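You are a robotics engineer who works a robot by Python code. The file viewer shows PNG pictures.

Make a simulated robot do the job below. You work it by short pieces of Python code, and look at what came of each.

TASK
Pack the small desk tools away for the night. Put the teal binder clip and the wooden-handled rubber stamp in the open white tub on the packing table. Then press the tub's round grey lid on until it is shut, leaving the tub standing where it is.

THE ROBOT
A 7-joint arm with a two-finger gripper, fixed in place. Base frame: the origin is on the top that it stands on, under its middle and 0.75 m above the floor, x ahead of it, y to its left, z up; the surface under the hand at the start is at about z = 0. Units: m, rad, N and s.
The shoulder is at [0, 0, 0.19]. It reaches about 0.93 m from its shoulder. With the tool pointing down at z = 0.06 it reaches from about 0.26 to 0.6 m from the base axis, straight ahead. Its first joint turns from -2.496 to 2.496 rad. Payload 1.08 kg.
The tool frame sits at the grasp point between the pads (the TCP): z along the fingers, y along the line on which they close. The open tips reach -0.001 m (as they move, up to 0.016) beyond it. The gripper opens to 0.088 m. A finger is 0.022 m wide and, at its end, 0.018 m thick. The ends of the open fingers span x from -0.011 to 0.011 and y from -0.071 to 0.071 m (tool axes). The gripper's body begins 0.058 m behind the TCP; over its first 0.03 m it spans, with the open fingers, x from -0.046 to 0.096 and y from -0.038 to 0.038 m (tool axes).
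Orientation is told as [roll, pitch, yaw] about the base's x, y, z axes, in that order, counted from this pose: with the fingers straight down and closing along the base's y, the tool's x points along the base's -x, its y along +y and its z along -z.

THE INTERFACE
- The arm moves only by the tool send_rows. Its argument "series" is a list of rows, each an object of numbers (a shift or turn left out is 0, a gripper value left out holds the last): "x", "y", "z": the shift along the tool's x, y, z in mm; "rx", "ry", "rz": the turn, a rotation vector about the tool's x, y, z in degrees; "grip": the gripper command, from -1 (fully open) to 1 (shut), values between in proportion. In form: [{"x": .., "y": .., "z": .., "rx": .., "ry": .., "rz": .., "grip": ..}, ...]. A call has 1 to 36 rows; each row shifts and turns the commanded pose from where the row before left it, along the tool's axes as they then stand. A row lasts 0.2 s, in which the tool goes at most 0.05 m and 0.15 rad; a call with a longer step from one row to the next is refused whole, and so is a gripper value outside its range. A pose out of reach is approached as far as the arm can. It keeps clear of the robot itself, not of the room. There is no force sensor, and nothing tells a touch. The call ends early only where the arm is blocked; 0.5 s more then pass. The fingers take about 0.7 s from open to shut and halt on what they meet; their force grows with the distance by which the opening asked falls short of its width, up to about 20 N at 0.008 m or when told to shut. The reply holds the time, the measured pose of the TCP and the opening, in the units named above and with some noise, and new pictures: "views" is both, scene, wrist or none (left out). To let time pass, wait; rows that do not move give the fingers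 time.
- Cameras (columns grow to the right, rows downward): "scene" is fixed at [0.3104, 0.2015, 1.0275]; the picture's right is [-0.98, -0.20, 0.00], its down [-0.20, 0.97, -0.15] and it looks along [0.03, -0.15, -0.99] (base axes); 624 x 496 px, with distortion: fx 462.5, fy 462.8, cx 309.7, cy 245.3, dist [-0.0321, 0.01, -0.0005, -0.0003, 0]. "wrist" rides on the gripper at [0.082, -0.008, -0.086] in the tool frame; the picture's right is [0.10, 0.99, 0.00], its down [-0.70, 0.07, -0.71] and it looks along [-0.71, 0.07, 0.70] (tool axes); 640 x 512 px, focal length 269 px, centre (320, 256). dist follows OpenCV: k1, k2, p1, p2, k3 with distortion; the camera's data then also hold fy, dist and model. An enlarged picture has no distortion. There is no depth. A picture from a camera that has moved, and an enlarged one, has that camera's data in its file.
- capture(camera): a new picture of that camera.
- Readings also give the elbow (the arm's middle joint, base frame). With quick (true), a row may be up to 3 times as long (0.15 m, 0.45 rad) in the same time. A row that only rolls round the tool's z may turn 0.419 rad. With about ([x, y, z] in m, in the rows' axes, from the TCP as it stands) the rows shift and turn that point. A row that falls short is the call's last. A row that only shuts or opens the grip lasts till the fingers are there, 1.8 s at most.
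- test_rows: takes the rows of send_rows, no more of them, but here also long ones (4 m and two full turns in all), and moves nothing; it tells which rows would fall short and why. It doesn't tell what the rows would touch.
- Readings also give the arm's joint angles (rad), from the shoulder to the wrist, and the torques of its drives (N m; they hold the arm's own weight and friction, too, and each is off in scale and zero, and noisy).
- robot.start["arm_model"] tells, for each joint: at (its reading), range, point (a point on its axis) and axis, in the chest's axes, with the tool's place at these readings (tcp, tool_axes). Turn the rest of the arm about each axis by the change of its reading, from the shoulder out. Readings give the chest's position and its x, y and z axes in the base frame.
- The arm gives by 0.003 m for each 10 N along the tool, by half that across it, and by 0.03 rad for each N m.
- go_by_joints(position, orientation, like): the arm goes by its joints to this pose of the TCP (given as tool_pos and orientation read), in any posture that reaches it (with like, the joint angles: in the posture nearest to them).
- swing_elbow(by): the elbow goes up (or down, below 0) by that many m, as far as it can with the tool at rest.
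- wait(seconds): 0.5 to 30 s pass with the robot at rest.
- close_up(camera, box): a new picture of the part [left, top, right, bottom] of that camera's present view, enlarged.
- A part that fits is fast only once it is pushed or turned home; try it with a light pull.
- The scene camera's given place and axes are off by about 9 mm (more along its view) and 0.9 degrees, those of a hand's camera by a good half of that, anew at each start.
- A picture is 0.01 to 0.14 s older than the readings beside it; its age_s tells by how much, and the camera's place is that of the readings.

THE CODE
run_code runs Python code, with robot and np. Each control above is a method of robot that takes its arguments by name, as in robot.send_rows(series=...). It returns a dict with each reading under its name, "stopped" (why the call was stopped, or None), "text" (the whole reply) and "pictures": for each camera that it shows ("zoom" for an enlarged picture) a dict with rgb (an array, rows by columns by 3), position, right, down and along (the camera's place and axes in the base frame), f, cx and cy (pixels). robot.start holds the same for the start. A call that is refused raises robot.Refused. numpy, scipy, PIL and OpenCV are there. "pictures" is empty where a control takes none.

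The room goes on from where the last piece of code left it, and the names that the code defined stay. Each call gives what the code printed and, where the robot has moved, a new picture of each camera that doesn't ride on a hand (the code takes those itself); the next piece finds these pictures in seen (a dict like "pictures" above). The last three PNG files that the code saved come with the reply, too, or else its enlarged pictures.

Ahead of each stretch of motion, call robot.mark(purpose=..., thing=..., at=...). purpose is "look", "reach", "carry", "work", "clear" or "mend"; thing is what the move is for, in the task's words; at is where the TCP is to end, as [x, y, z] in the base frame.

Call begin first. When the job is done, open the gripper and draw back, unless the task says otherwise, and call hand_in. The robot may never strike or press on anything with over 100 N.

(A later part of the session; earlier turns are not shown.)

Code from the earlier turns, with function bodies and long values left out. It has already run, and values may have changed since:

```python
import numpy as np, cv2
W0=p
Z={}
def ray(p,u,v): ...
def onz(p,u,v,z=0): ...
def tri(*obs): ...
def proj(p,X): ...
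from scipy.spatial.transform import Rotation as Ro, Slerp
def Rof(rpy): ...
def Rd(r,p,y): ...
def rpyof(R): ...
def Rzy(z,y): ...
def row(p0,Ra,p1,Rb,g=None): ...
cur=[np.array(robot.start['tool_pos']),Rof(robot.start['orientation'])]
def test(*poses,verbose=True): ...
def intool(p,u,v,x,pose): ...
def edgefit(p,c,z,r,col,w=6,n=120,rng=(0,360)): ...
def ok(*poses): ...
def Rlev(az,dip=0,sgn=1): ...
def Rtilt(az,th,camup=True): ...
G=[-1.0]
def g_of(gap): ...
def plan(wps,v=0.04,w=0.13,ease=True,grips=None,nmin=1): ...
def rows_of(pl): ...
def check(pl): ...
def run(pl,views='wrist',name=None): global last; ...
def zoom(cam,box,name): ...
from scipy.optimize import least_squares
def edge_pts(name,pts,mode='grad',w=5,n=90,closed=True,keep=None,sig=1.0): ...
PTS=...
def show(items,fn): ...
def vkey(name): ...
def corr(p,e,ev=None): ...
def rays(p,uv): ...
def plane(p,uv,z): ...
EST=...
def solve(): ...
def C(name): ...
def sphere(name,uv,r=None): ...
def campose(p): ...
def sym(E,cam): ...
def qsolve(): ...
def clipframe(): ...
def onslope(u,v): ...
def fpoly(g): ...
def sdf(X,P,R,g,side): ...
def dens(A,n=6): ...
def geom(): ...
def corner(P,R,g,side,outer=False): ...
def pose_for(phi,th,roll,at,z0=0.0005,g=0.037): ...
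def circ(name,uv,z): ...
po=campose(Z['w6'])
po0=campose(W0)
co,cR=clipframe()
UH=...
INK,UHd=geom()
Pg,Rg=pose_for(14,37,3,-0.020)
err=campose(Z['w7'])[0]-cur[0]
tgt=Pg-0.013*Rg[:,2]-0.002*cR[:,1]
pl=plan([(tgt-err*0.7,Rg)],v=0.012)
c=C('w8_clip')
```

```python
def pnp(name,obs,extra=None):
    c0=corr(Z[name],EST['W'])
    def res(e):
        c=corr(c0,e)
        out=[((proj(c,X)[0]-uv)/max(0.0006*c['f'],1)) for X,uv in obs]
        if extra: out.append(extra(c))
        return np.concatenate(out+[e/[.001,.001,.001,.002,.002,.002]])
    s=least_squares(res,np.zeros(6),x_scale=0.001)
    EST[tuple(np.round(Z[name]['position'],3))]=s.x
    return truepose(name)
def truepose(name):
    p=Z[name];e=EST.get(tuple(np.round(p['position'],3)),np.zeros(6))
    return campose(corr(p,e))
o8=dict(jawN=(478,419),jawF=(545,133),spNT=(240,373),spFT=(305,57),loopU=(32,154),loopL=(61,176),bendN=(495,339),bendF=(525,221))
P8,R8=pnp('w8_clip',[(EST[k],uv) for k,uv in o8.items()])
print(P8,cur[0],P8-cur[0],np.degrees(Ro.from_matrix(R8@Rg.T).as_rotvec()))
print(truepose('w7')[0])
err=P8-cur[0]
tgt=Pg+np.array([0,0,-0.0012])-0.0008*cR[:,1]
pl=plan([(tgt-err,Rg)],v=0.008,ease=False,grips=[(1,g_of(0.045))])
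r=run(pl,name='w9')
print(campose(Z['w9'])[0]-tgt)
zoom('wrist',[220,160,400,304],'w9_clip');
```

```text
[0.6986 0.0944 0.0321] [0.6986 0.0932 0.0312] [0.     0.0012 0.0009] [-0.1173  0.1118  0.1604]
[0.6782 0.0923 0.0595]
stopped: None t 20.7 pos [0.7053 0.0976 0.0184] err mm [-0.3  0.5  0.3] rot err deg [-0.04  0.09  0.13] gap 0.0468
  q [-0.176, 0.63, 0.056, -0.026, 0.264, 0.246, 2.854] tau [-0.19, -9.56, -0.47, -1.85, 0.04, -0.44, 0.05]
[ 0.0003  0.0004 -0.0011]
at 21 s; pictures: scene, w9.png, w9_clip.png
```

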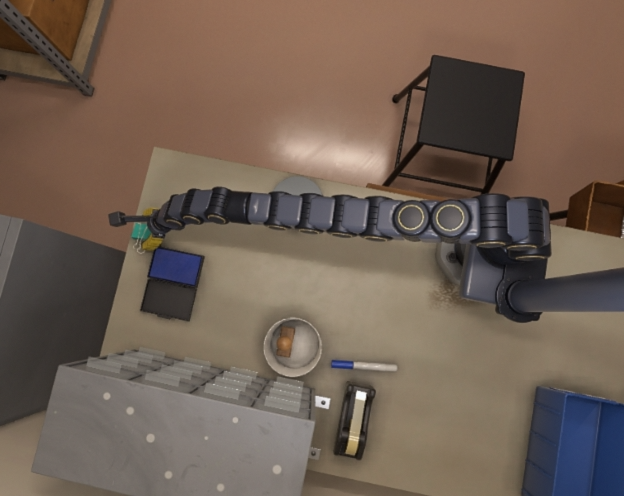

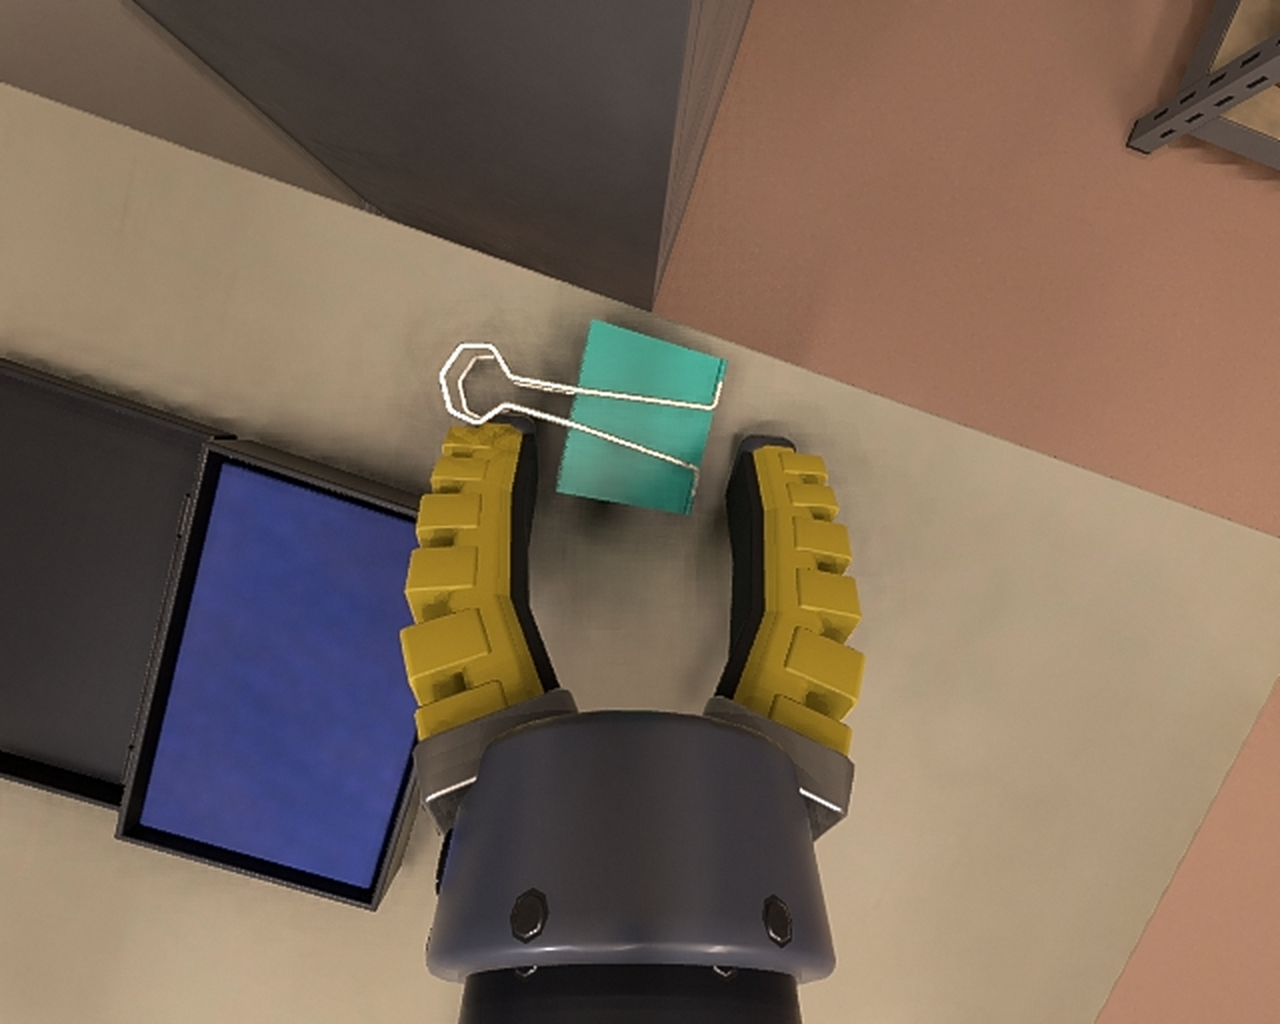

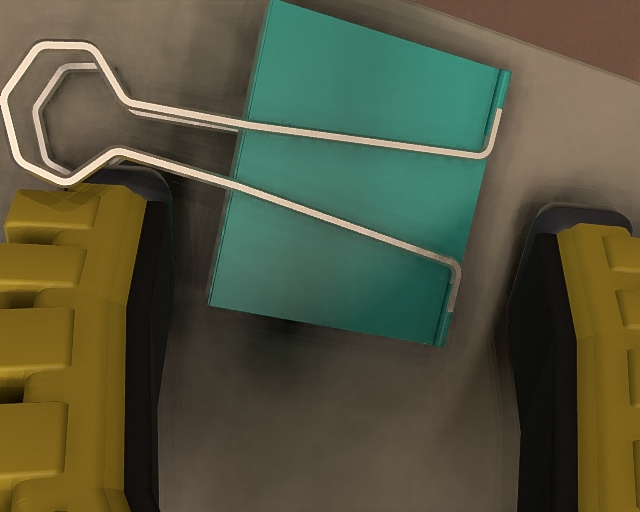

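```python
o9=dict(jawN=(437,345),jawF=(505,70),spNT=(210,305),loopU=(4,101),loopL=(36,112),bendN=(456,265),bendF=(486,153))
P9,R9=pnp('w9_clip',[(EST[k],uv) for k,uv in o9.items()])
c=C('w9_clip');print([np.round(proj(c,EST[k])[0]-uv,1) for k,uv in o9.items()])
print(P9,P9-cur[0])
for s in (1,-1): print(np.round((corner(P9,R9,.0468,s)-co)@cR*1000,1),np.round((corner(P9,R9,.0468,s,True)-co)@cR*1000,1),proj(c,corner(P9,R9,.0468,s)),np.round((corner(P9,R9,.035,s)-co)@cR*1000,1))
print([round(sdf(INK,P9,R9,g,-1).min(),1) for g in (0.037,0.0468)],[round(sdf(UHd,P9,R9,g,-1).min(),1) for g in (0.037,0.0468)])
X=intool(c,507,340,-0.011,(P9,R9));print(X,(P9+R9@X-co)@cR*1000)
print(ok((cur[0]+[0.001,0,-0.003],cur[1])))
```

```text
[array([ 2.3, -2. ]), array([-1.1,  0.1]), array([-0.9,  1.9]), array([ 0.7, -2.1]), array([ 0.1, -0.3]), array([0.1, 2.6]), array([-1. ,  0.1])]
[0.7058 0.0981 0.0188] [0.0002 0.0009 0.0007]
[-14.2  -7.5  -0.6] [-12.7 -18.9  -1.2] [[492.6245 310.6358]] [-15.2  -0.2  -0.2]
[-20.7  39.3   1.8] [-22.3  50.6   2.4] [[184.6941 287.1881]] [-19.7  32.    1.4]
[np.float64(1.6), np.float64(0.9)] [np.float64(1.1), np.float64(2.4)]
[-0.011   0.0252  0.0082] [-17.6947  -9.7857   4.316 ]
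every row is in reach
at 21 s; pictures: scene
```

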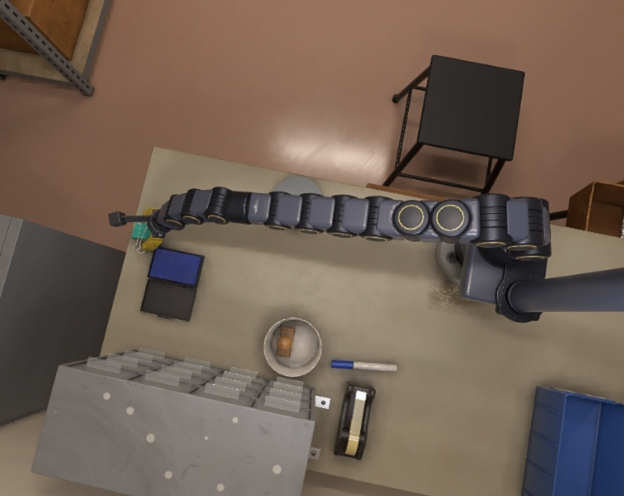

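```python
p1=cur[0]+np.array([0.0005,-0.0005,-0.001])
robot.mark(purpose='reach',thing='teal binder clip',at=[float(x) for x in p1])
r=run([(p1,Rg,g_of(0.041)),(p1,Rg,g_of(0.0365)),(p1,Rg,g_of(0.032)),(p1,Rg,None)],name='w10')
zoom('wrist',[220,150,400,294],'w10_clip');
```

```text
stopped: None t 21.9 pos [0.7058 0.0977 0.0186] err mm [-0.3  1.1  1.5] rot err deg [-0.36 -0.21 -0.14] gap 0.0348
  q [-0.18, 0.63, 0.058, -0.026, 0.257, 0.244, 2.857] tau [-0.4, -4.47, -1.49, 0.9, 0.19, 0.71, 0.01]
at 22 s; pictures: scene, w10.png, w10_clip.png
```

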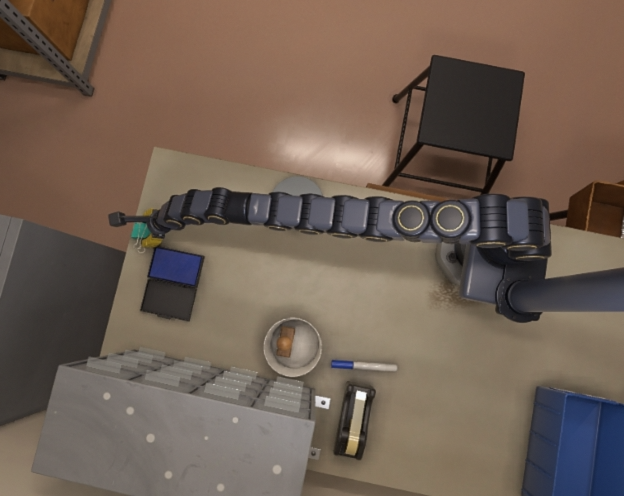

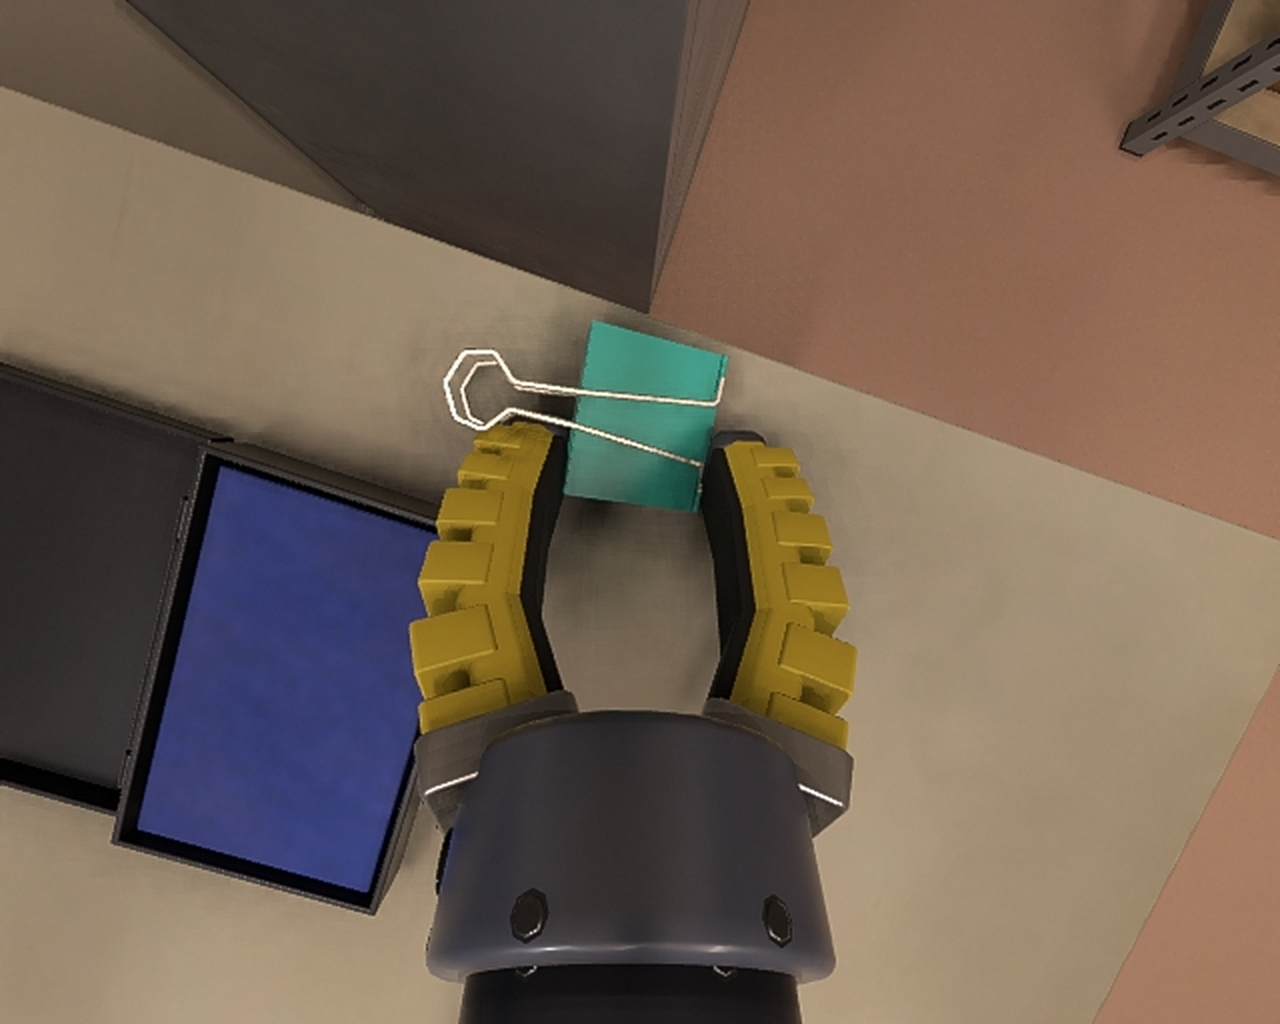

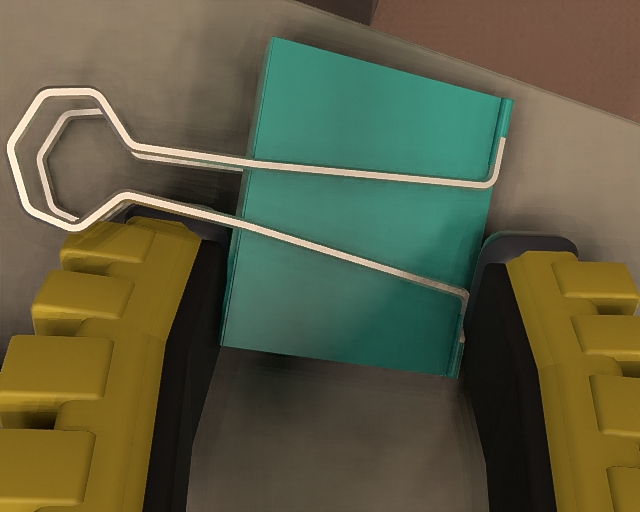

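```python
p0=cur[0].copy();zt=Rg[:,2];side=np.array([0,-1.,0])
robot.mark(purpose='carry',thing='teal binder clip',at=[0.325,0.277,0.05])
pl=[(p0+[0,0,0.0006],Rg,g_of(0.0285)),(p0+[0,0,0.0006],Rg,None),(p0+[0,0,0.0006]-0.002*zt+0.001*side,Rg,None),(p0-0.007*zt+0.004*side,Rg,None),(p0-0.014*zt+0.008*side,Rg,None)]
r=run(pl,name='w11')
zoom('wrist',[220,150,400,294],'w11_clip');
```

```text
stopped: None t 23.8 pos [0.6976 0.0875 0.0271] err mm [-0.5  1.5 -1.1] rot err deg [-0.3  -0.25  0.06] gap 0.0277
  q [-0.14, 0.571, 0.042, 0.063, 0.304, 0.188, 2.766] tau [-0.33, -8.49, -0.23, -2.43, 0.03, -0.27, 0.05]
at 24 s; pictures: scene, w11.png, w11_clip.png
```

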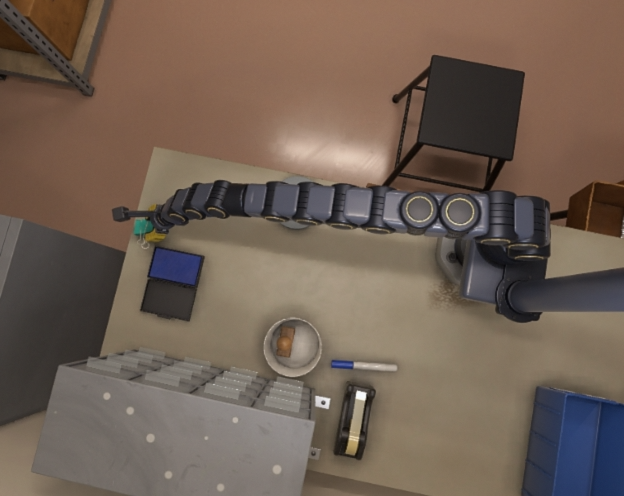

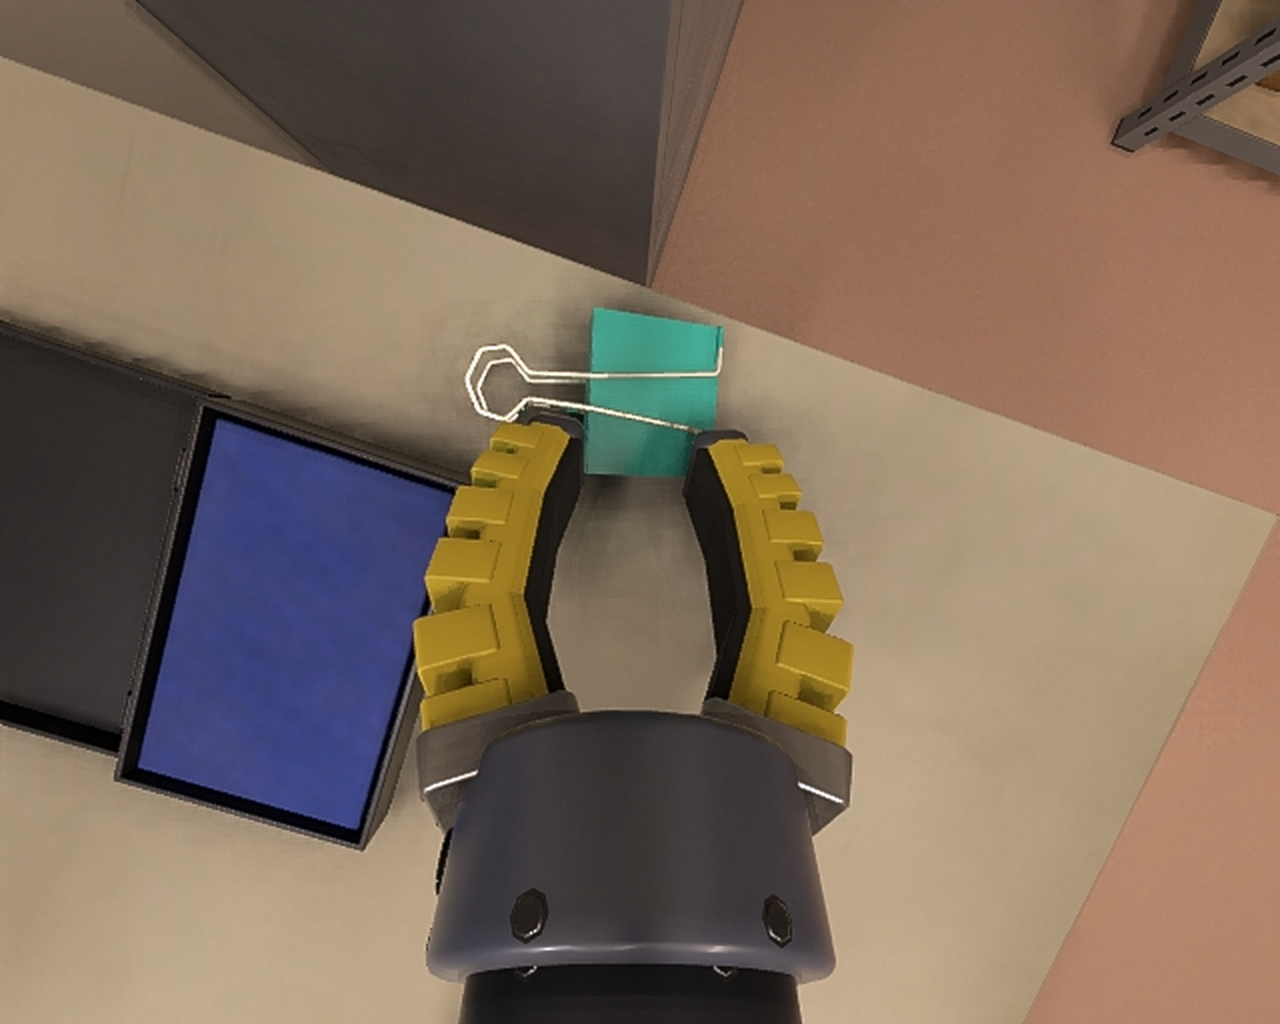

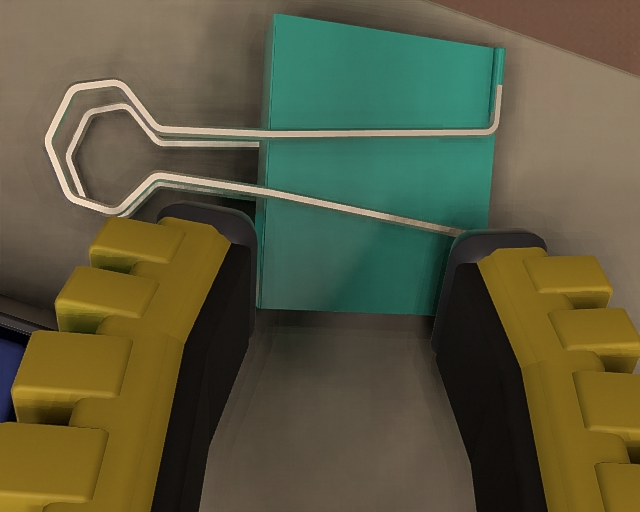

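```python
co0,cR0=clipframe()
MODEL={k:cR0.T@(EST[k]-co0) for k in ['jawN','jawF','spNT','spFT','spNB','bendN','bendF','loopU','loopL']}
MODEL['spFB']=MODEL['spNB']*[-1,1,1]
UHm=(UH-co0)@cR0
def fitclip(obs,x0):
    def res(x):
        Rz=Ro.from_rotvec([0,0,x[2]]).as_matrix()
        return np.concatenate([(proj(C(n),Rz@MODEL[k]+[x[0],x[1],0])[0]-uv)/Z[n]['f']*1000 for n,k,uv in obs])
    s=least_squares(res,x0,x_scale=[.001,.001,.03]);print('fit',s.x[:2],np.degrees(s.x[2]),'res',np.round(np.abs(s.fun).max(),2))
    return np.array([s.x[0],s.x[1],0]),Ro.from_rotvec([0,0,s.x[2]]).as_matrix()
co,cR=fitclip([('w11_clip',k,uv) for k,uv in dict(jawF=(499,48),spFT=(276,14),spNT=(262,307),loopU=(49,144),loopL=(70,158),bendF=(494,130)).items()],[0.725,0.08,0.25])
print('centre',co+cR@[0,0.022,0])
for P in [(0.705,0.07)]:
 for th in [45,55]:
  for phi in [-40,-30,-20,-10,0,10,30,45,60]:
    R=Rtilt(phi,th);p=np.array([*P,0.018])
    print(th,phi,ok((p-0.04*R[:,2],R),(p,R))[:150])
```

```text
fit [0.7264 0.0744] 15.109551055935945 res 3.68
centre [0.7207 0.0956 0.    ]
45 -40 would fall short: row 1, 2 (row 1: joint 7 at its end (1 is at the shoulder); short by 0.018 m and 0.733 rad; no clear posture reaches the last pose f
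45 -30 would fall short: row 1, 2 (row 1: joint 7 at its end (1 is at the shoulder); short by 0.017 m and 0.541 rad; no clear posture reaches the last pose f
45 -20 would fall short: row 1, 2 (row 1: joint 7 at its end (1 is at the shoulder); short by 0.015 m and 0.367 rad; another posture of the arm reaches the l
45 -10 would fall short: row 1, 2 (row 1: joint 7 at its end (1 is at the shoulder); short by 0.009 m and 0.157 rad; another posture of the arm reaches the l
45 0 every row is in reach
45 10 every row is in reach
45 30 every row is in reach
45 45 would fall short: row 2 (row 2: joint 2 at its end (1 is at the shoulder); short by 0.02 m and 0.0 rad; no clear posture reaches the last pose from he
45 60 would fall short: row 1, 2 (row 1: joint 2 at its end (1 is at the shoulder); short by 0.017 m and 0.314 rad; no clear posture reaches the last pose f
55 -40 would fall short: row 1, 2 (row 1: joint 7 at its end (1 is at the shoulder); short by 0.016 m and 0.768 rad; no clear posture reaches the last pose f
55 -30 would fall short: row 1, 2 (row 1: joint 2, 7 at its end (1 is at the shoulder); short by 0.015 m and 0.559 rad; no clear posture reaches the last pos
55 -20 would fall short: row 1, 2 (row 1: joint 2, 7 at its end (1 is at the shoulder); short by 0.012 m and 0.349 rad; another posture of the arm reaches th
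55 -10 would fall short: row 1, 2 (row 1: joint 2, 7 at its end (1 is at the shoulder); short by 0.003 m and 0.07 rad; another posture of the arm reaches the
55 0 every row is in reach
55 10 every row is in reach
55 30 every row is in reach
55 45 would fall short: row 2 (row 2: joint 2 at its end (1 is at the shoulder); short by 0.011 m and 0.0 rad; no clear posture reaches the last pose from h
55 60 would fall short: row 1, 2 (row 1: joint 2 at its end (1 is at the shoulder); short by 0.013 m and 0.227 rad; no clear posture reaches the last pose f
at 24 s; pictures: scene
```

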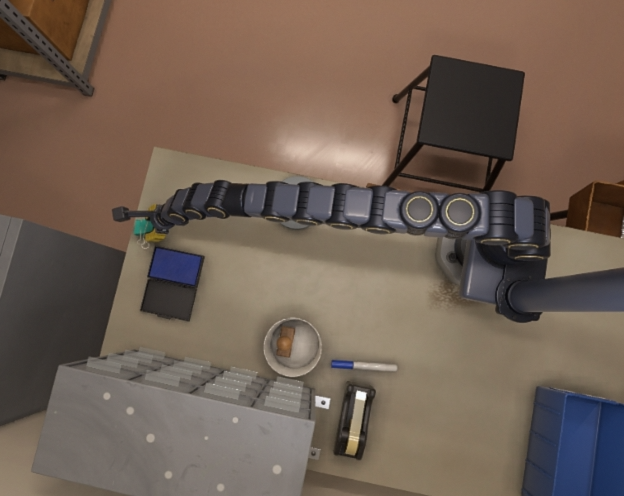

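```python
def clip_pts(co,cR):
    body=np.vstack([dens(np.array([MODEL[k] for k in ['jawN','spNT','spFT','jawF','jawN']]),14),dens(np.array([MODEL[k] for k in ['spNT','spNB','spFB','spFT']]),8)])
    return body@cR.T+co,dens(UHm,5)@cR.T+co
def tip_pose(phi,th,tip,g,side=-1,roll=0):
    R=Rtilt(phi,th);return np.array(tip)-corner(np.zeros(3),R,g,side),R
COM=np.array([0,0.023,0])
def simulate(path,co,cR,g,mu,c=0.019):
    x=co+cR@COM;psi=np.arctan2(cR[1,0],cR[0,0]);minink=9
    for i in range(len(path)-1):
        (Pa,Ra),(Pb,Rb)=path[i],path[i+1];n=max(2,int(np.linalg.norm(Pb-Pa)/0.0005));sl=Slerp([0,1],Ro.from_matrix([Ra,Rb]))
        for t in np.linspace(0,1,n+1)[1:]:
            P=Pa+(Pb-Pa)*t;R=sl(t).as_matrix();v=(Pb-Pa)[:2]/n
            for it in range(2):
                Rz=Ro.from_rotvec([0,0,psi]).as_matrix();X=np.vstack(clip_pts(x-Rz@COM,Rz))
                ds=[sdf(X,P,R,g,s) for s in (-1,1)];s=int(ds[1].min()<ds[0].min());j=ds[s].argmin();d=ds[s][j]-0.6
                if d>=0: break
                e=1e-4*np.eye(3)[:2];gr=(sdf(X[j]+e,P,R,g,2*s-1)-sdf(X[j]-e,P,R,g,2*s-1))/0.2;gn=max(np.linalg.norm(gr),0.3);nn=gr/np.linalg.norm(gr);tt=np.array([-nn[1],nn[0]])
                r=(X[j]-x)[:2];rp=np.array([-r[1],r[0]]);M=np.eye(2)+np.outer(rp,rp)/c**2
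                want=nn*(-d/1000/gn)+tt*(v@tt)*(it==0);f=np.linalg.solve(M,want)
                if abs(f@tt)>mu*(f@nn):
                    f=nn+mu*np.sign(f@tt)*tt;f=f*(-d/1000/gn)/(nn@M@f)
                x=x+np.r_[f,0];psi+=rp@f/c**2
            Rz=Ro.from_rotvec([0,0,psi]).as_matrix();L=(dens(UHm,3)*[1,66/61,0])@Rz.T+x-Rz@COM
            minink=min(minink,np.hypot(np.maximum(L[:,0]-EST['ink'][0],0),np.maximum(EST['ink'][1]-L[:,1],0)).min())
    return np.round(x[:2],4),round(float(np.degrees(psi))),round(minink*1000,1)
gp=0.05
tips=[(0.706,0.139,0.013),(0.702,0.128,0.013),(0.694,0.112,0.013),(0.686,0.092,0.013),(0.682,0.068,0.013)]
path=[tip_pose(0,40,t,gp) for t in tips]
B,H=clip_pts(co,cR);print('loop',np.round(UHm[3:8]@cR.T+co,4))
print('start clear',[round(sdf(np.vstack([B,H]),*path[0],gp,s).min(),1) for s in (-1,1)],'ink',[round(sdf(INK,P,R,gp,-1).min(),1) for P,R in path])
for mu in [0.1,0.3,0.6,1.0]:
    for c_ in [0.015,0.022]:
        print(mu,c_,simulate(path[:3],co,cR,gp,mu,c_),simulate(path,co,cR,gp,mu,c_))
print(ok(*path))
```

```text
loop [[0.7049 0.123  0.0246]
 [0.7046 0.1284 0.0266]
 [0.7107 0.1332 0.0278]
 [0.7182 0.1322 0.0267]
 [0.7208 0.1278 0.0248]]
start clear [np.float64(5.5), np.float64(4.9)] ink [np.float64(14.2), np.float64(11.1), np.float64(5.0), np.float64(19.0), np.float64(42.9)]
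0.1 0.015 (array([0.7222, 0.0818]), 46, np.float64(13.5)) (array([0.7229, 0.0718]), 114, np.float64(13.5))
0.1 0.022 (array([0.7217, 0.0784]), 34, np.float64(15.4)) (array([0.7244, 0.0566]), 86, np.float64(15.4))
0.3 0.015 (array([0.7237, 0.0792]), 38, np.float64(15.5)) (array([0.7281, 0.0649]), 100, np.float64(15.5))
0.3 0.022 (array([0.7217, 0.0783]), 34, np.float64(15.4)) (array([0.7276, 0.0546]), 81, np.float64(15.4))
0.6 0.015 (array([0.7237, 0.0792]), 38, np.float64(15.5)) (array([0.7312, 0.0631]), 95, np.float64(15.5))
0.6 0.022 (array([0.7217, 0.0783]), 34, np.float64(15.4)) (array([0.7292, 0.0538]), 79, np.float64(15.4))
1.0 0.015 (array([0.7237, 0.0792]), 38, np.float64(15.5)) (array([0.7317, 0.0627]), 95, np.float64(15.5))
1.0 0.022 (array([0.7217, 0.0783]), 34, np.float64(15.4)) (array([0.7292, 0.0538]), 79, np.float64(15.4))
would fall short: row 1, 2, 3 (row 1: joint 2, 7 at its end (1 is at the shoulder); short by 0.011 m and 0.105 rad; another posture of the arm reaches the last pose)
at 24 s; pictures: scene
```

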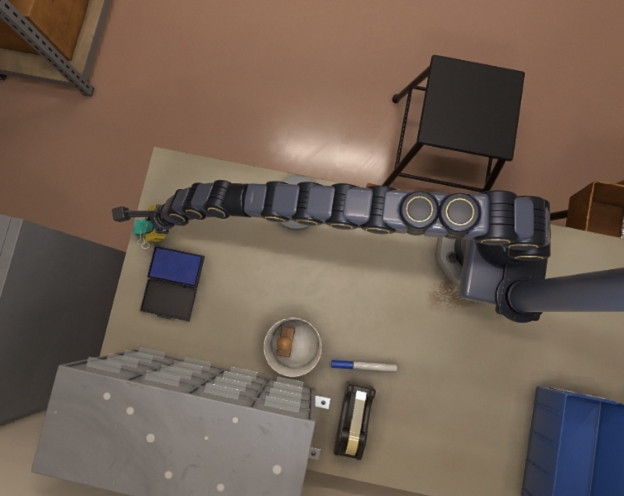

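```python
gp=0.047
tips=[(0.709,0.138,0.016),(0.704,0.131,0.016),(0.693,0.119,0.016),(0.682,0.100,0.014),(0.678,0.084,0.013),(0.678,0.072,0.013)]
phis=[8,8,6,3,2,2];ths=[42,42,42,43,44,45]
path=[tip_pose(f,th,t,gp) for t,f,th in zip(tips,phis,ths)]
print('start clear',[round(sdf(np.vstack([B,H]),*path[0],gp,s).min(),1) for s in (-1,1)],'ink',[round(sdf(INK,P,R,gp,-1).min(),1) for P,R in path])
for mu in [0.15,0.4,1.0]:
    for c_ in [0.015,0.022]:
        print(mu,c_,simulate(path[:3],co,cR,gp,mu,c_),simulate(path[:4],co,cR,gp,mu,c_),simulate(path,co,cR,gp,mu,c_))
w1_=tip_pose(13,39,(0.693,0.112,0.022),0.04);w2_=tip_pose(10,41,(0.696,0.138,0.025),gp)
print(corner(cur[0],cur[1],0.028,-1))
pl=plan([w1_,w2_,path[0]],v=0.012,ease=False,grips=[(0.15,G[0]),(0.6,g_of(gp-0.001))])
for p,R,g in pl:
    gg=(1-g)*0.044;print(np.round(corner(p,R,gg,-1),4),round(gg,4),[round(sdf(np.vstack([B,H]),p,R,gg,s).min(),1) for s in (-1,1)],round(sdf(INK,p,R,gg,-1).min(),1))
print(ok(*[(p,R) for p,R,g in pl],*path))
```

```text
start clear [np.float64(5.0), np.float64(5.0)] ink [np.float64(16.1), np.float64(12.4), np.float64(4.8), np.float64(11.3), np.float64(26.9), np.float64(38.9)]
0.15 0.015 (array([0.7214, 0.0879]), 38, np.float64(11.9)) (array([0.7246, 0.0794]), 64, np.float64(11.9)) (array([0.7284, 0.0735]), 101, np.float64(11.9))
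0.15 0.022 (array([0.7202, 0.0867]), 32, np.float64(12.9)) (array([0.7222, 0.0754]), 53, np.float64(12.9)) (array([0.7277, 0.0642]), 84, np.float64(12.9))
0.4 0.015 (array([0.7213, 0.0879]), 38, np.float64(11.9)) (array([0.7246, 0.0794]), 64, np.float64(11.9)) (array([0.7283, 0.0734]), 101, np.float64(11.9))
0.4 0.022 (array([0.7194, 0.087 ]), 35, np.float64(11.6)) (array([0.7213, 0.0755]), 56, np.float64(11.6)) (array([0.7269, 0.064 ]), 86, np.float64(11.6))
1.0 0.015 (array([0.7213, 0.0879]), 38, np.float64(11.9)) (array([0.7246, 0.0793]), 63, np.float64(11.9)) (array([0.7282, 0.0733]), 101, np.float64(11.9))
1.0 0.022 (array([0.7194, 0.0869]), 35, np.float64(11.6)) (array([0.7213, 0.0754]), 56, np.float64(11.6)) (array([0.7269, 0.064 ]), 86, np.float64(11.6))
[0.6949 0.0985 0.0107]
[0.6941 0.1035 0.0196] 0.0304 [np.float64(5.4), np.float64(11.8)] 12.2
[0.6939 0.1171 0.0233] 0.0382 [np.float64(5.7), np.float64(13.9)] 9.8
[0.6942 0.1321 0.0245] 0.046 [np.float64(7.2), np.float64(13.4)] 11.1
[0.7006 0.1374 0.0225] 0.046 [np.float64(6.2), np.float64(12.2)] 14.2
[0.7091 0.1374 0.016 ] 0.046 [np.float64(4.5), np.float64(5.0)] 16.2
every row is in reach
at 24 s; pictures: scene
```

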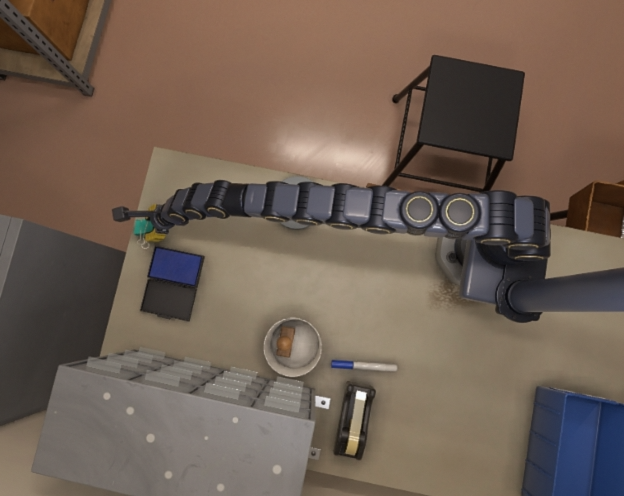

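```python
off=np.array([0,-0.001,0.0])
path=[(P+off,R) for P,R in path]
robot.mark(purpose='mend',thing='teal binder clip',at=[float(x) for x in path[-1][0]])
pl=plan([w1_,w2_,path[0]],v=0.012,ease=False,grips=[(0.15,G[0]),(0.6,g_of(gp-0.001))])
sv=[cur[0].copy(),cur[1].copy()];cur[0],cur[1]=pl[-1][0],pl[-1][1]
pl2=plan(path[1:4],v=0.008,ease=False)
cur[0],cur[1]=sv
r=run(pl+pl2,name='w12')
```

```text
stopped: None t 26.6 pos [0.6812 0.0763 0.0325] err mm [-0.2  1.1  0.4] rot err deg [-0.1   0.25  0.11] gap 0.0482
  q [-0.541, 0.538, 0.288, 0.134, 0.304, 0.087, 2.798] tau [-0.33, -7.42, -0.23, -2.74, -0.08, -0.35, 0.04]
at 27 s; pictures: scene, w12.png
```

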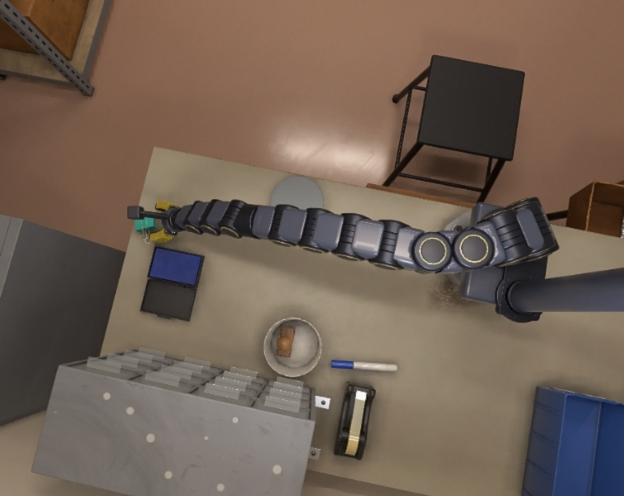

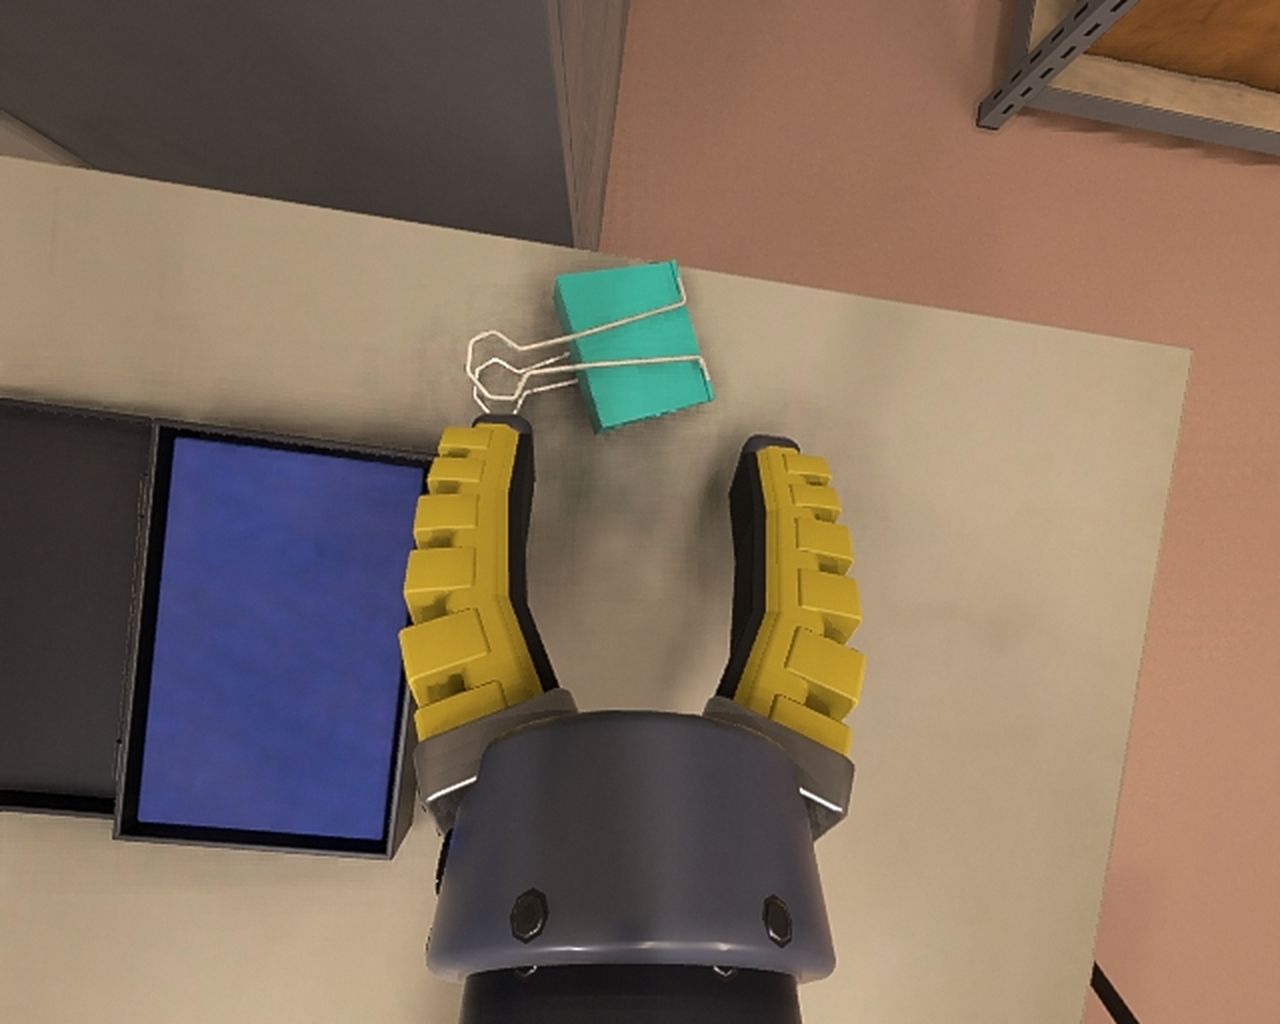

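```python
zoom('wrist',[220,110,380,238],'w12_clip')
co_prev,cR_prev=co,cR
co,cR=fitclip([('w12',k,np.array(uv)/2) for k,uv in dict(jawF=(673,262),spFT=(557,276),spNT=(598,431),jawN=(711,400),loopU=(468,374),bendF=(685,302),bendN=(701,359)).items()],[0.73,0.07,0.45])
print('centre',co+cR@COM, 'prev',co_prev+cR_prev@COM);print(np.round(UHm[3:8]@cR.T+co,4))
P,R=campose(Z['w12']);print(corner(P,R,0.048,-1))
for mu in [0.0,0.05,0.1]:
    for c_ in [0.015,0.022,0.028]: print(mu,c_,simulate(path[:4],co_prev,cR_prev,gp,mu,c_))
```

```text
fit [0.7296 0.0653] 24.268723619765993 res 8.12
centre [0.7202 0.0863 0.    ] prev [0.7205 0.0966 0.    ]
[[0.7006 0.1099 0.0246]
 [0.6994 0.1152 0.0266]
 [0.7047 0.1209 0.0278]
 [0.7123 0.1212 0.0267]
 [0.7155 0.1172 0.0248]]
[0.6809 0.1017 0.0148]
0.0 0.015 (array([0.7248, 0.0787]), 64, np.float64(12.6))
0.0 0.022 (array([0.7238, 0.0738]), 48, np.float64(16.3))
0.0 0.028 (array([0.7224, 0.086 ]), 19, np.float64(17.6))
0.05 0.015 (array([0.7248, 0.0787]), 64, np.float64(12.1))
0.05 0.022 (array([0.7231, 0.0743]), 51, np.float64(14.9))
0.05 0.028 (array([0.7224, 0.0835]), 22, np.float64(16.6))
0.1 0.015 (array([0.7221, 0.0809]), 71, np.float64(11.7))
0.1 0.022 (array([0.7223, 0.0746]), 54, np.float64(13.8))
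0.1 0.028 (array([0.7215, 0.0715]), 43, np.float64(15.6))
at 27 s; pictures: w12_clip.png
```

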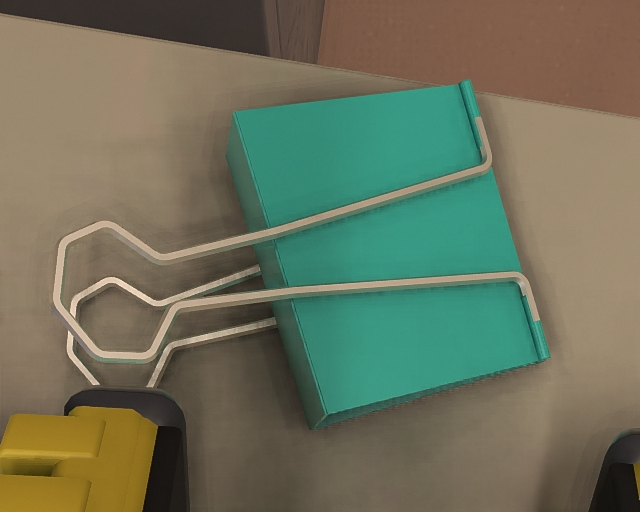

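```python
co,cR=fitclip([('w12_clip',k,uv) for k,uv in dict(jawF=(465,81),spFT=(237,113),spNT=(327,415),jawN=(543,359),loopU=(57,300),bendF=(488,165),bendN=(521,275),loopL=(71,347),spNB=(311,429)).items()],[0.73,0.07,0.45])
B,H=clip_pts(co,cR)
gp=0.048
tips=[(0.712,0.127,0.013),(0.710,0.118,0.013),(0.703,0.099,0.012),(0.696,0.082,0.012),(0.690,0.066,0.012),(0.686,0.052,0.012)]
phis=[4,3,0,-3,-4,-4];ths=[45,45,45,45,46,47]
path=[tip_pose(f,th,t,gp) for t,f,th in zip(tips,phis,ths)]
for mu in [0.0,0.3,0.8]:
    for c_ in [0.02,0.028]:
        print(mu,c_,simulate(path[:3],co,cR,gp,mu,c_),simulate(path[:4],co,cR,gp,mu,c_),simulate(path,co,cR,gp,mu,c_))
w1_=tip_pose(3,43,(0.684,0.112,0.022),gp);w2_=tip_pose(4,44,(0.692,0.128,0.023),gp)
pl=plan([w1_,w2_,path[0]],v=0.012,ease=False)
for p,R,g in pl:
    print(np.round(corner(p,R,gp,-1),4),[round(sdf(np.vstack([B,H]),p,R,gp,s).min(),1) for s in (-1,1)],round(sdf(INK,p,R,gp,-1).min(),1))
print(ok(*[(p,R) for p,R,g in pl],*path))
```

```text
fit [0.7301 0.0651] 24.16976730338661 res 3.36
0.0 0.02 (array([0.7213, 0.0715]), 53, np.float64(15.6)) (array([0.7212, 0.0658]), 76, np.float64(15.6)) (array([0.7206, 0.0566]), 116, np.float64(15.6))
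0.0 0.028 (array([0.7214, 0.0669]), 40, np.float64(15.6)) (array([0.7212, 0.0562]), 57, np.float64(15.6)) (array([0.7204, 0.0415]), 88, np.float64(15.6))
0.3 0.02 (array([0.7235, 0.0687]), 46, np.float64(15.6)) (array([0.7247, 0.0612]), 67, np.float64(15.6)) (array([0.7224, 0.0521]), 108, np.float64(15.6))
0.3 0.028 (array([0.7212, 0.0672]), 41, np.float64(15.6)) (array([0.7211, 0.0567]), 58, np.float64(15.6)) (array([0.7193, 0.0423]), 89, np.float64(15.6))
0.8 0.02 (array([0.7235, 0.0687]), 46, np.float64(15.6)) (array([0.7247, 0.0612]), 67, np.float64(15.6)) (array([0.7208, 0.0523]), 108, np.float64(15.6))
0.8 0.028 (array([0.7212, 0.0672]), 41, np.float64(15.6)) (array([0.7211, 0.0567]), 58, np.float64(15.6)) (array([0.7193, 0.0423]), 89, np.float64(15.6))
[0.6831 0.1084 0.0208] [np.float64(7.5), np.float64(24.0)] 9.2
[0.686  0.119  0.0226] [np.float64(8.0), np.float64(17.7)] 6.8
[0.6919 0.128  0.023 ] [np.float64(9.8), np.float64(10.0)] 9.4
[0.7024 0.1278 0.019 ] [np.float64(7.2), np.float64(7.8)] 13.7
[0.712 0.127 0.013] [np.float64(5.6), np.float64(2.7)] 16.2
every row is in reach
at 27 s; pictures: scene
```

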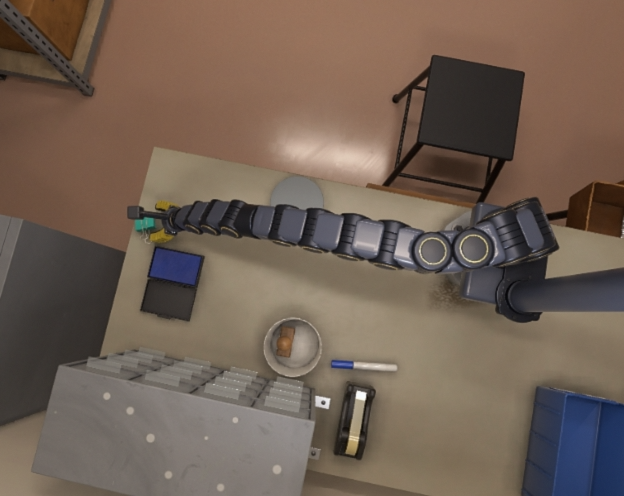

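```python
tips[0]=(0.712,0.127,0.0155);tips[1]=(0.710,0.118,0.015);tips[2]=(0.704,0.099,0.0135)
path=[tip_pose(f,th,np.array(t)+off,gp) for t,f,th in zip(tips,phis,ths)]
def chain(*fs):
    sv=[cur[0].copy(),cur[1].copy(),G[0]];out=[]
    for f in fs:
        pl=f();out+=pl;cur[0],cur[1]=np.array(pl[-1][0]),pl[-1][1]
        for q in pl:
            if q[2] is not None: G[0]=q[2]
    cur[0],cur[1],G[0]=sv
    return out
robot.mark(purpose='mend',thing='teal binder clip',at=[float(x) for x in path[-1][0]])
pl=chain(lambda:plan([w1_,w2_,path[0]],v=0.012,ease=False),lambda:plan(path[1:3],v=0.008,ease=False))
r=run(pl,name='w13')
zoom('wrist',[220,130,400,274],'w13_clip');
```

```text
stopped: None t 28.9 pos [0.7008 0.0736 0.0292] err mm [-0.7 -0.  -2.3] rot err deg [-0.08  0.08 -0.17] gap 0.0482
  q [-0.586, 0.6, 0.3, 0.049, 0.236, 0.134, 3.016] tau [-0.16, -7.29, 0.37, -2.77, -0.07, -0.39, 0.03]
at 29 s; pictures: scene, w13.png, w13_clip.png
```

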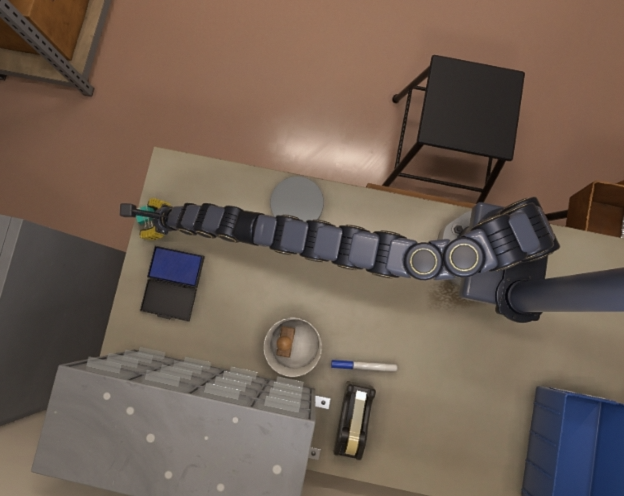

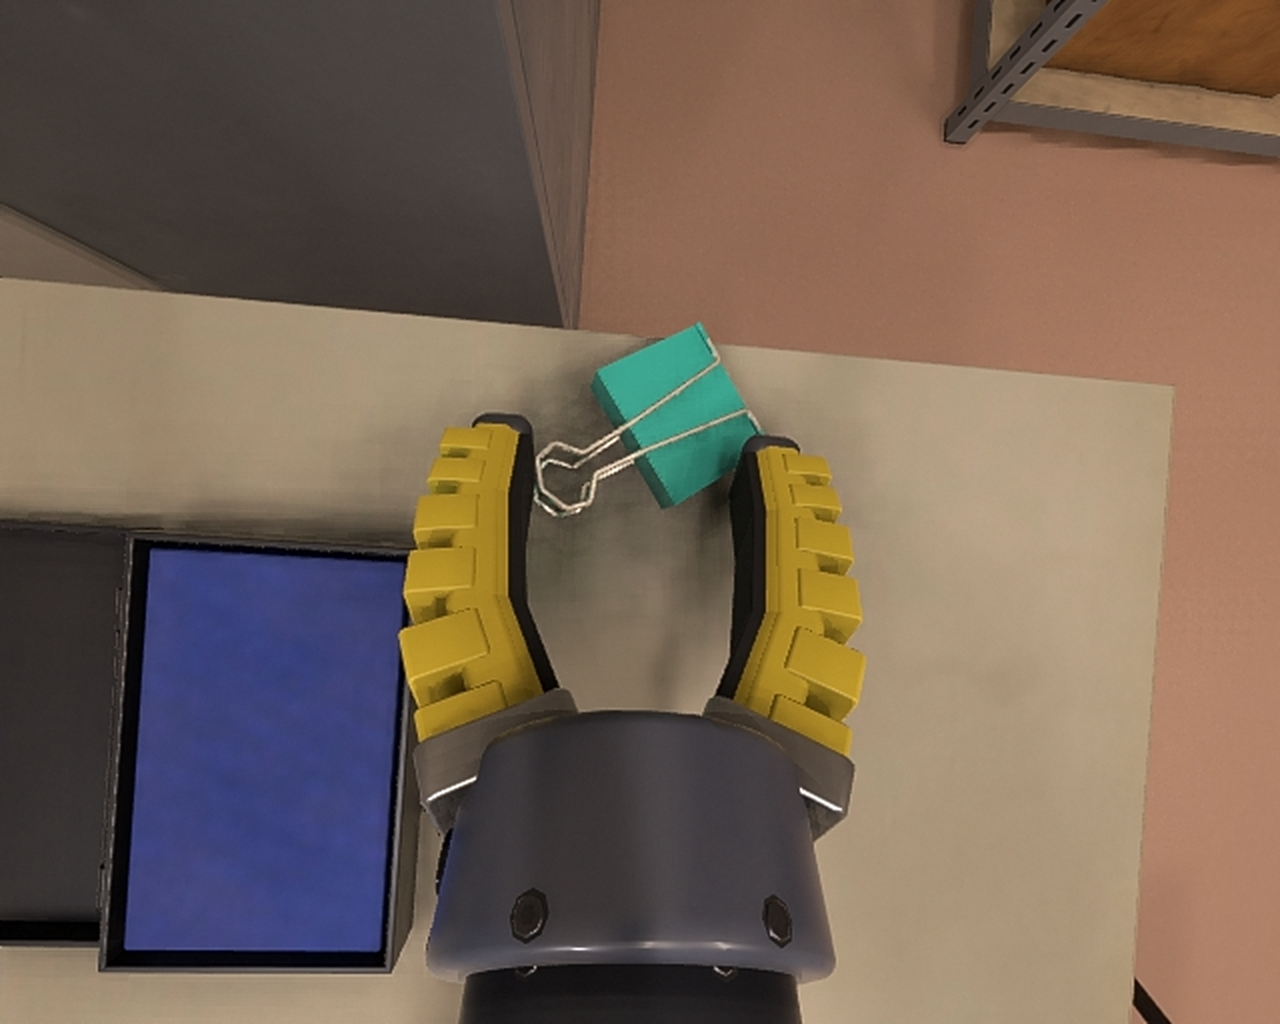

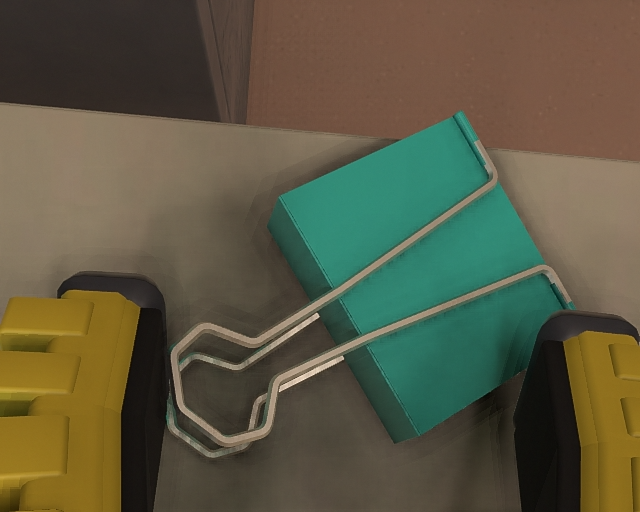

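```python
co_prev,cR_prev=co,cR
co,cR=fitclip([('w13_clip',k,uv) for k,uv in dict(jawF=(458,113),spFT=(279,196),spNT=(419,433),loopU=(178,403),bendF=(494,180),bendN=(547,270),spNB=(395,443),spFB=(268,230)).items()],[0.73,0.05,0.6])
print('centre',co+cR@COM, 'prev',co_prev+cR_prev@COM);print(np.round(UHm[3:8]@cR.T+co,4))
P,R=campose(Z['w13']);print(corner(P,R,0.048,-1))
for mu in [0.0,0.3,0.8]:
    print(mu,[simulate(path[:3],co_prev,cR_prev,gp,mu,c_)[:2] for c_ in [0.028,0.034,0.04]])
```

```text
fit [0.7373 0.0478] 34.361300477990014 res 3.53
centre [0.7243 0.0668 0.    ] prev [0.7206 0.0861 0.    ]
[[0.7009 0.0866 0.0246]
 [0.6989 0.0916 0.0266]
 [0.7031 0.0981 0.0278]
 [0.7105 0.0997 0.0267]
 [0.7144 0.0964 0.0248]]
[0.7052 0.0999 0.0123]
0.0 [(array([0.7214, 0.0662]), 41), (array([0.7215, 0.0646]), 35), (array([0.7215, 0.0639]), 32)]
0.3 [(array([0.7217, 0.0661]), 41), (array([0.7201, 0.0653]), 38), (array([0.7188, 0.0647]), 36)]
0.8 [(array([0.7217, 0.0661]), 41), (array([0.7201, 0.0653]), 38), (array([0.7188, 0.0647]), 36)]
at 29 s; pictures: none, as the robot has not moved
```

```python
tips=[(0.705,0.0995,0.0135),(0.698,0.086,0.013),(0.690,0.068,0.013),(0.685,0.050,0.013),(0.683,0.038,0.013)]
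phis=[0,0,0,-1,-1];ths=[45,45,46,47,48]
path=[tip_pose(f,th,np.array(t),gp) for t,f,th in zip(tips,phis,ths)]
for mu in [0.0,0.3,0.8]:
    for c_ in [0.024,0.03]:
        print(mu,c_,simulate(path[:3],co,cR,gp,mu,c_),simulate(path,co,cR,gp,mu,c_))
pl=plan(path[1:],v=0.009,ease=False);check(pl)
r=run(pl,name='w14')
zoom('wrist',[240,140,420,284],'w14_clip');
```

```text
0.0 0.024 (array([0.7245, 0.0495]), 72, np.float64(31.0)) (array([0.7244, 0.0377]), 107, np.float64(31.0))
0.0 0.03 (array([0.7245, 0.0448]), 62, np.float64(31.0)) (array([0.7247, 0.0297]), 91, np.float64(31.0))
0.3 0.024 (array([0.7255, 0.0484]), 69, np.float64(31.2)) (array([0.7238, 0.0368]), 105, np.float64(31.2))
0.3 0.03 (array([0.7234, 0.0454]), 64, np.float64(31.1)) (array([0.7228, 0.0302]), 93, np.float64(31.1))
0.8 0.024 (array([0.7255, 0.0484]), 69, np.float64(31.2)) (array([0.7236, 0.0368]), 105, np.float64(31.2))
0.8 0.03 (array([0.7234, 0.0454]), 64, np.float64(31.1)) (array([0.7228, 0.0302]), 93, np.float64(31.1))
8 rows: every row is in reach
stopped: None t 31.0 pos [0.6788 0.013  0.0312] err mm [-0.4 -0.7  0.3] rot err deg [-0.08 -0.01 -0.09] gap 0.0482
  q [-0.012, 0.497, -0.016, 0.225, 0.468, -0.035, 2.719] tau [-0.66, -8.46, -0.82, -2.03, 0.0, -0.3, -0.06]
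at 31 s; pictures: scene, w14.png, w14_clip.png
```

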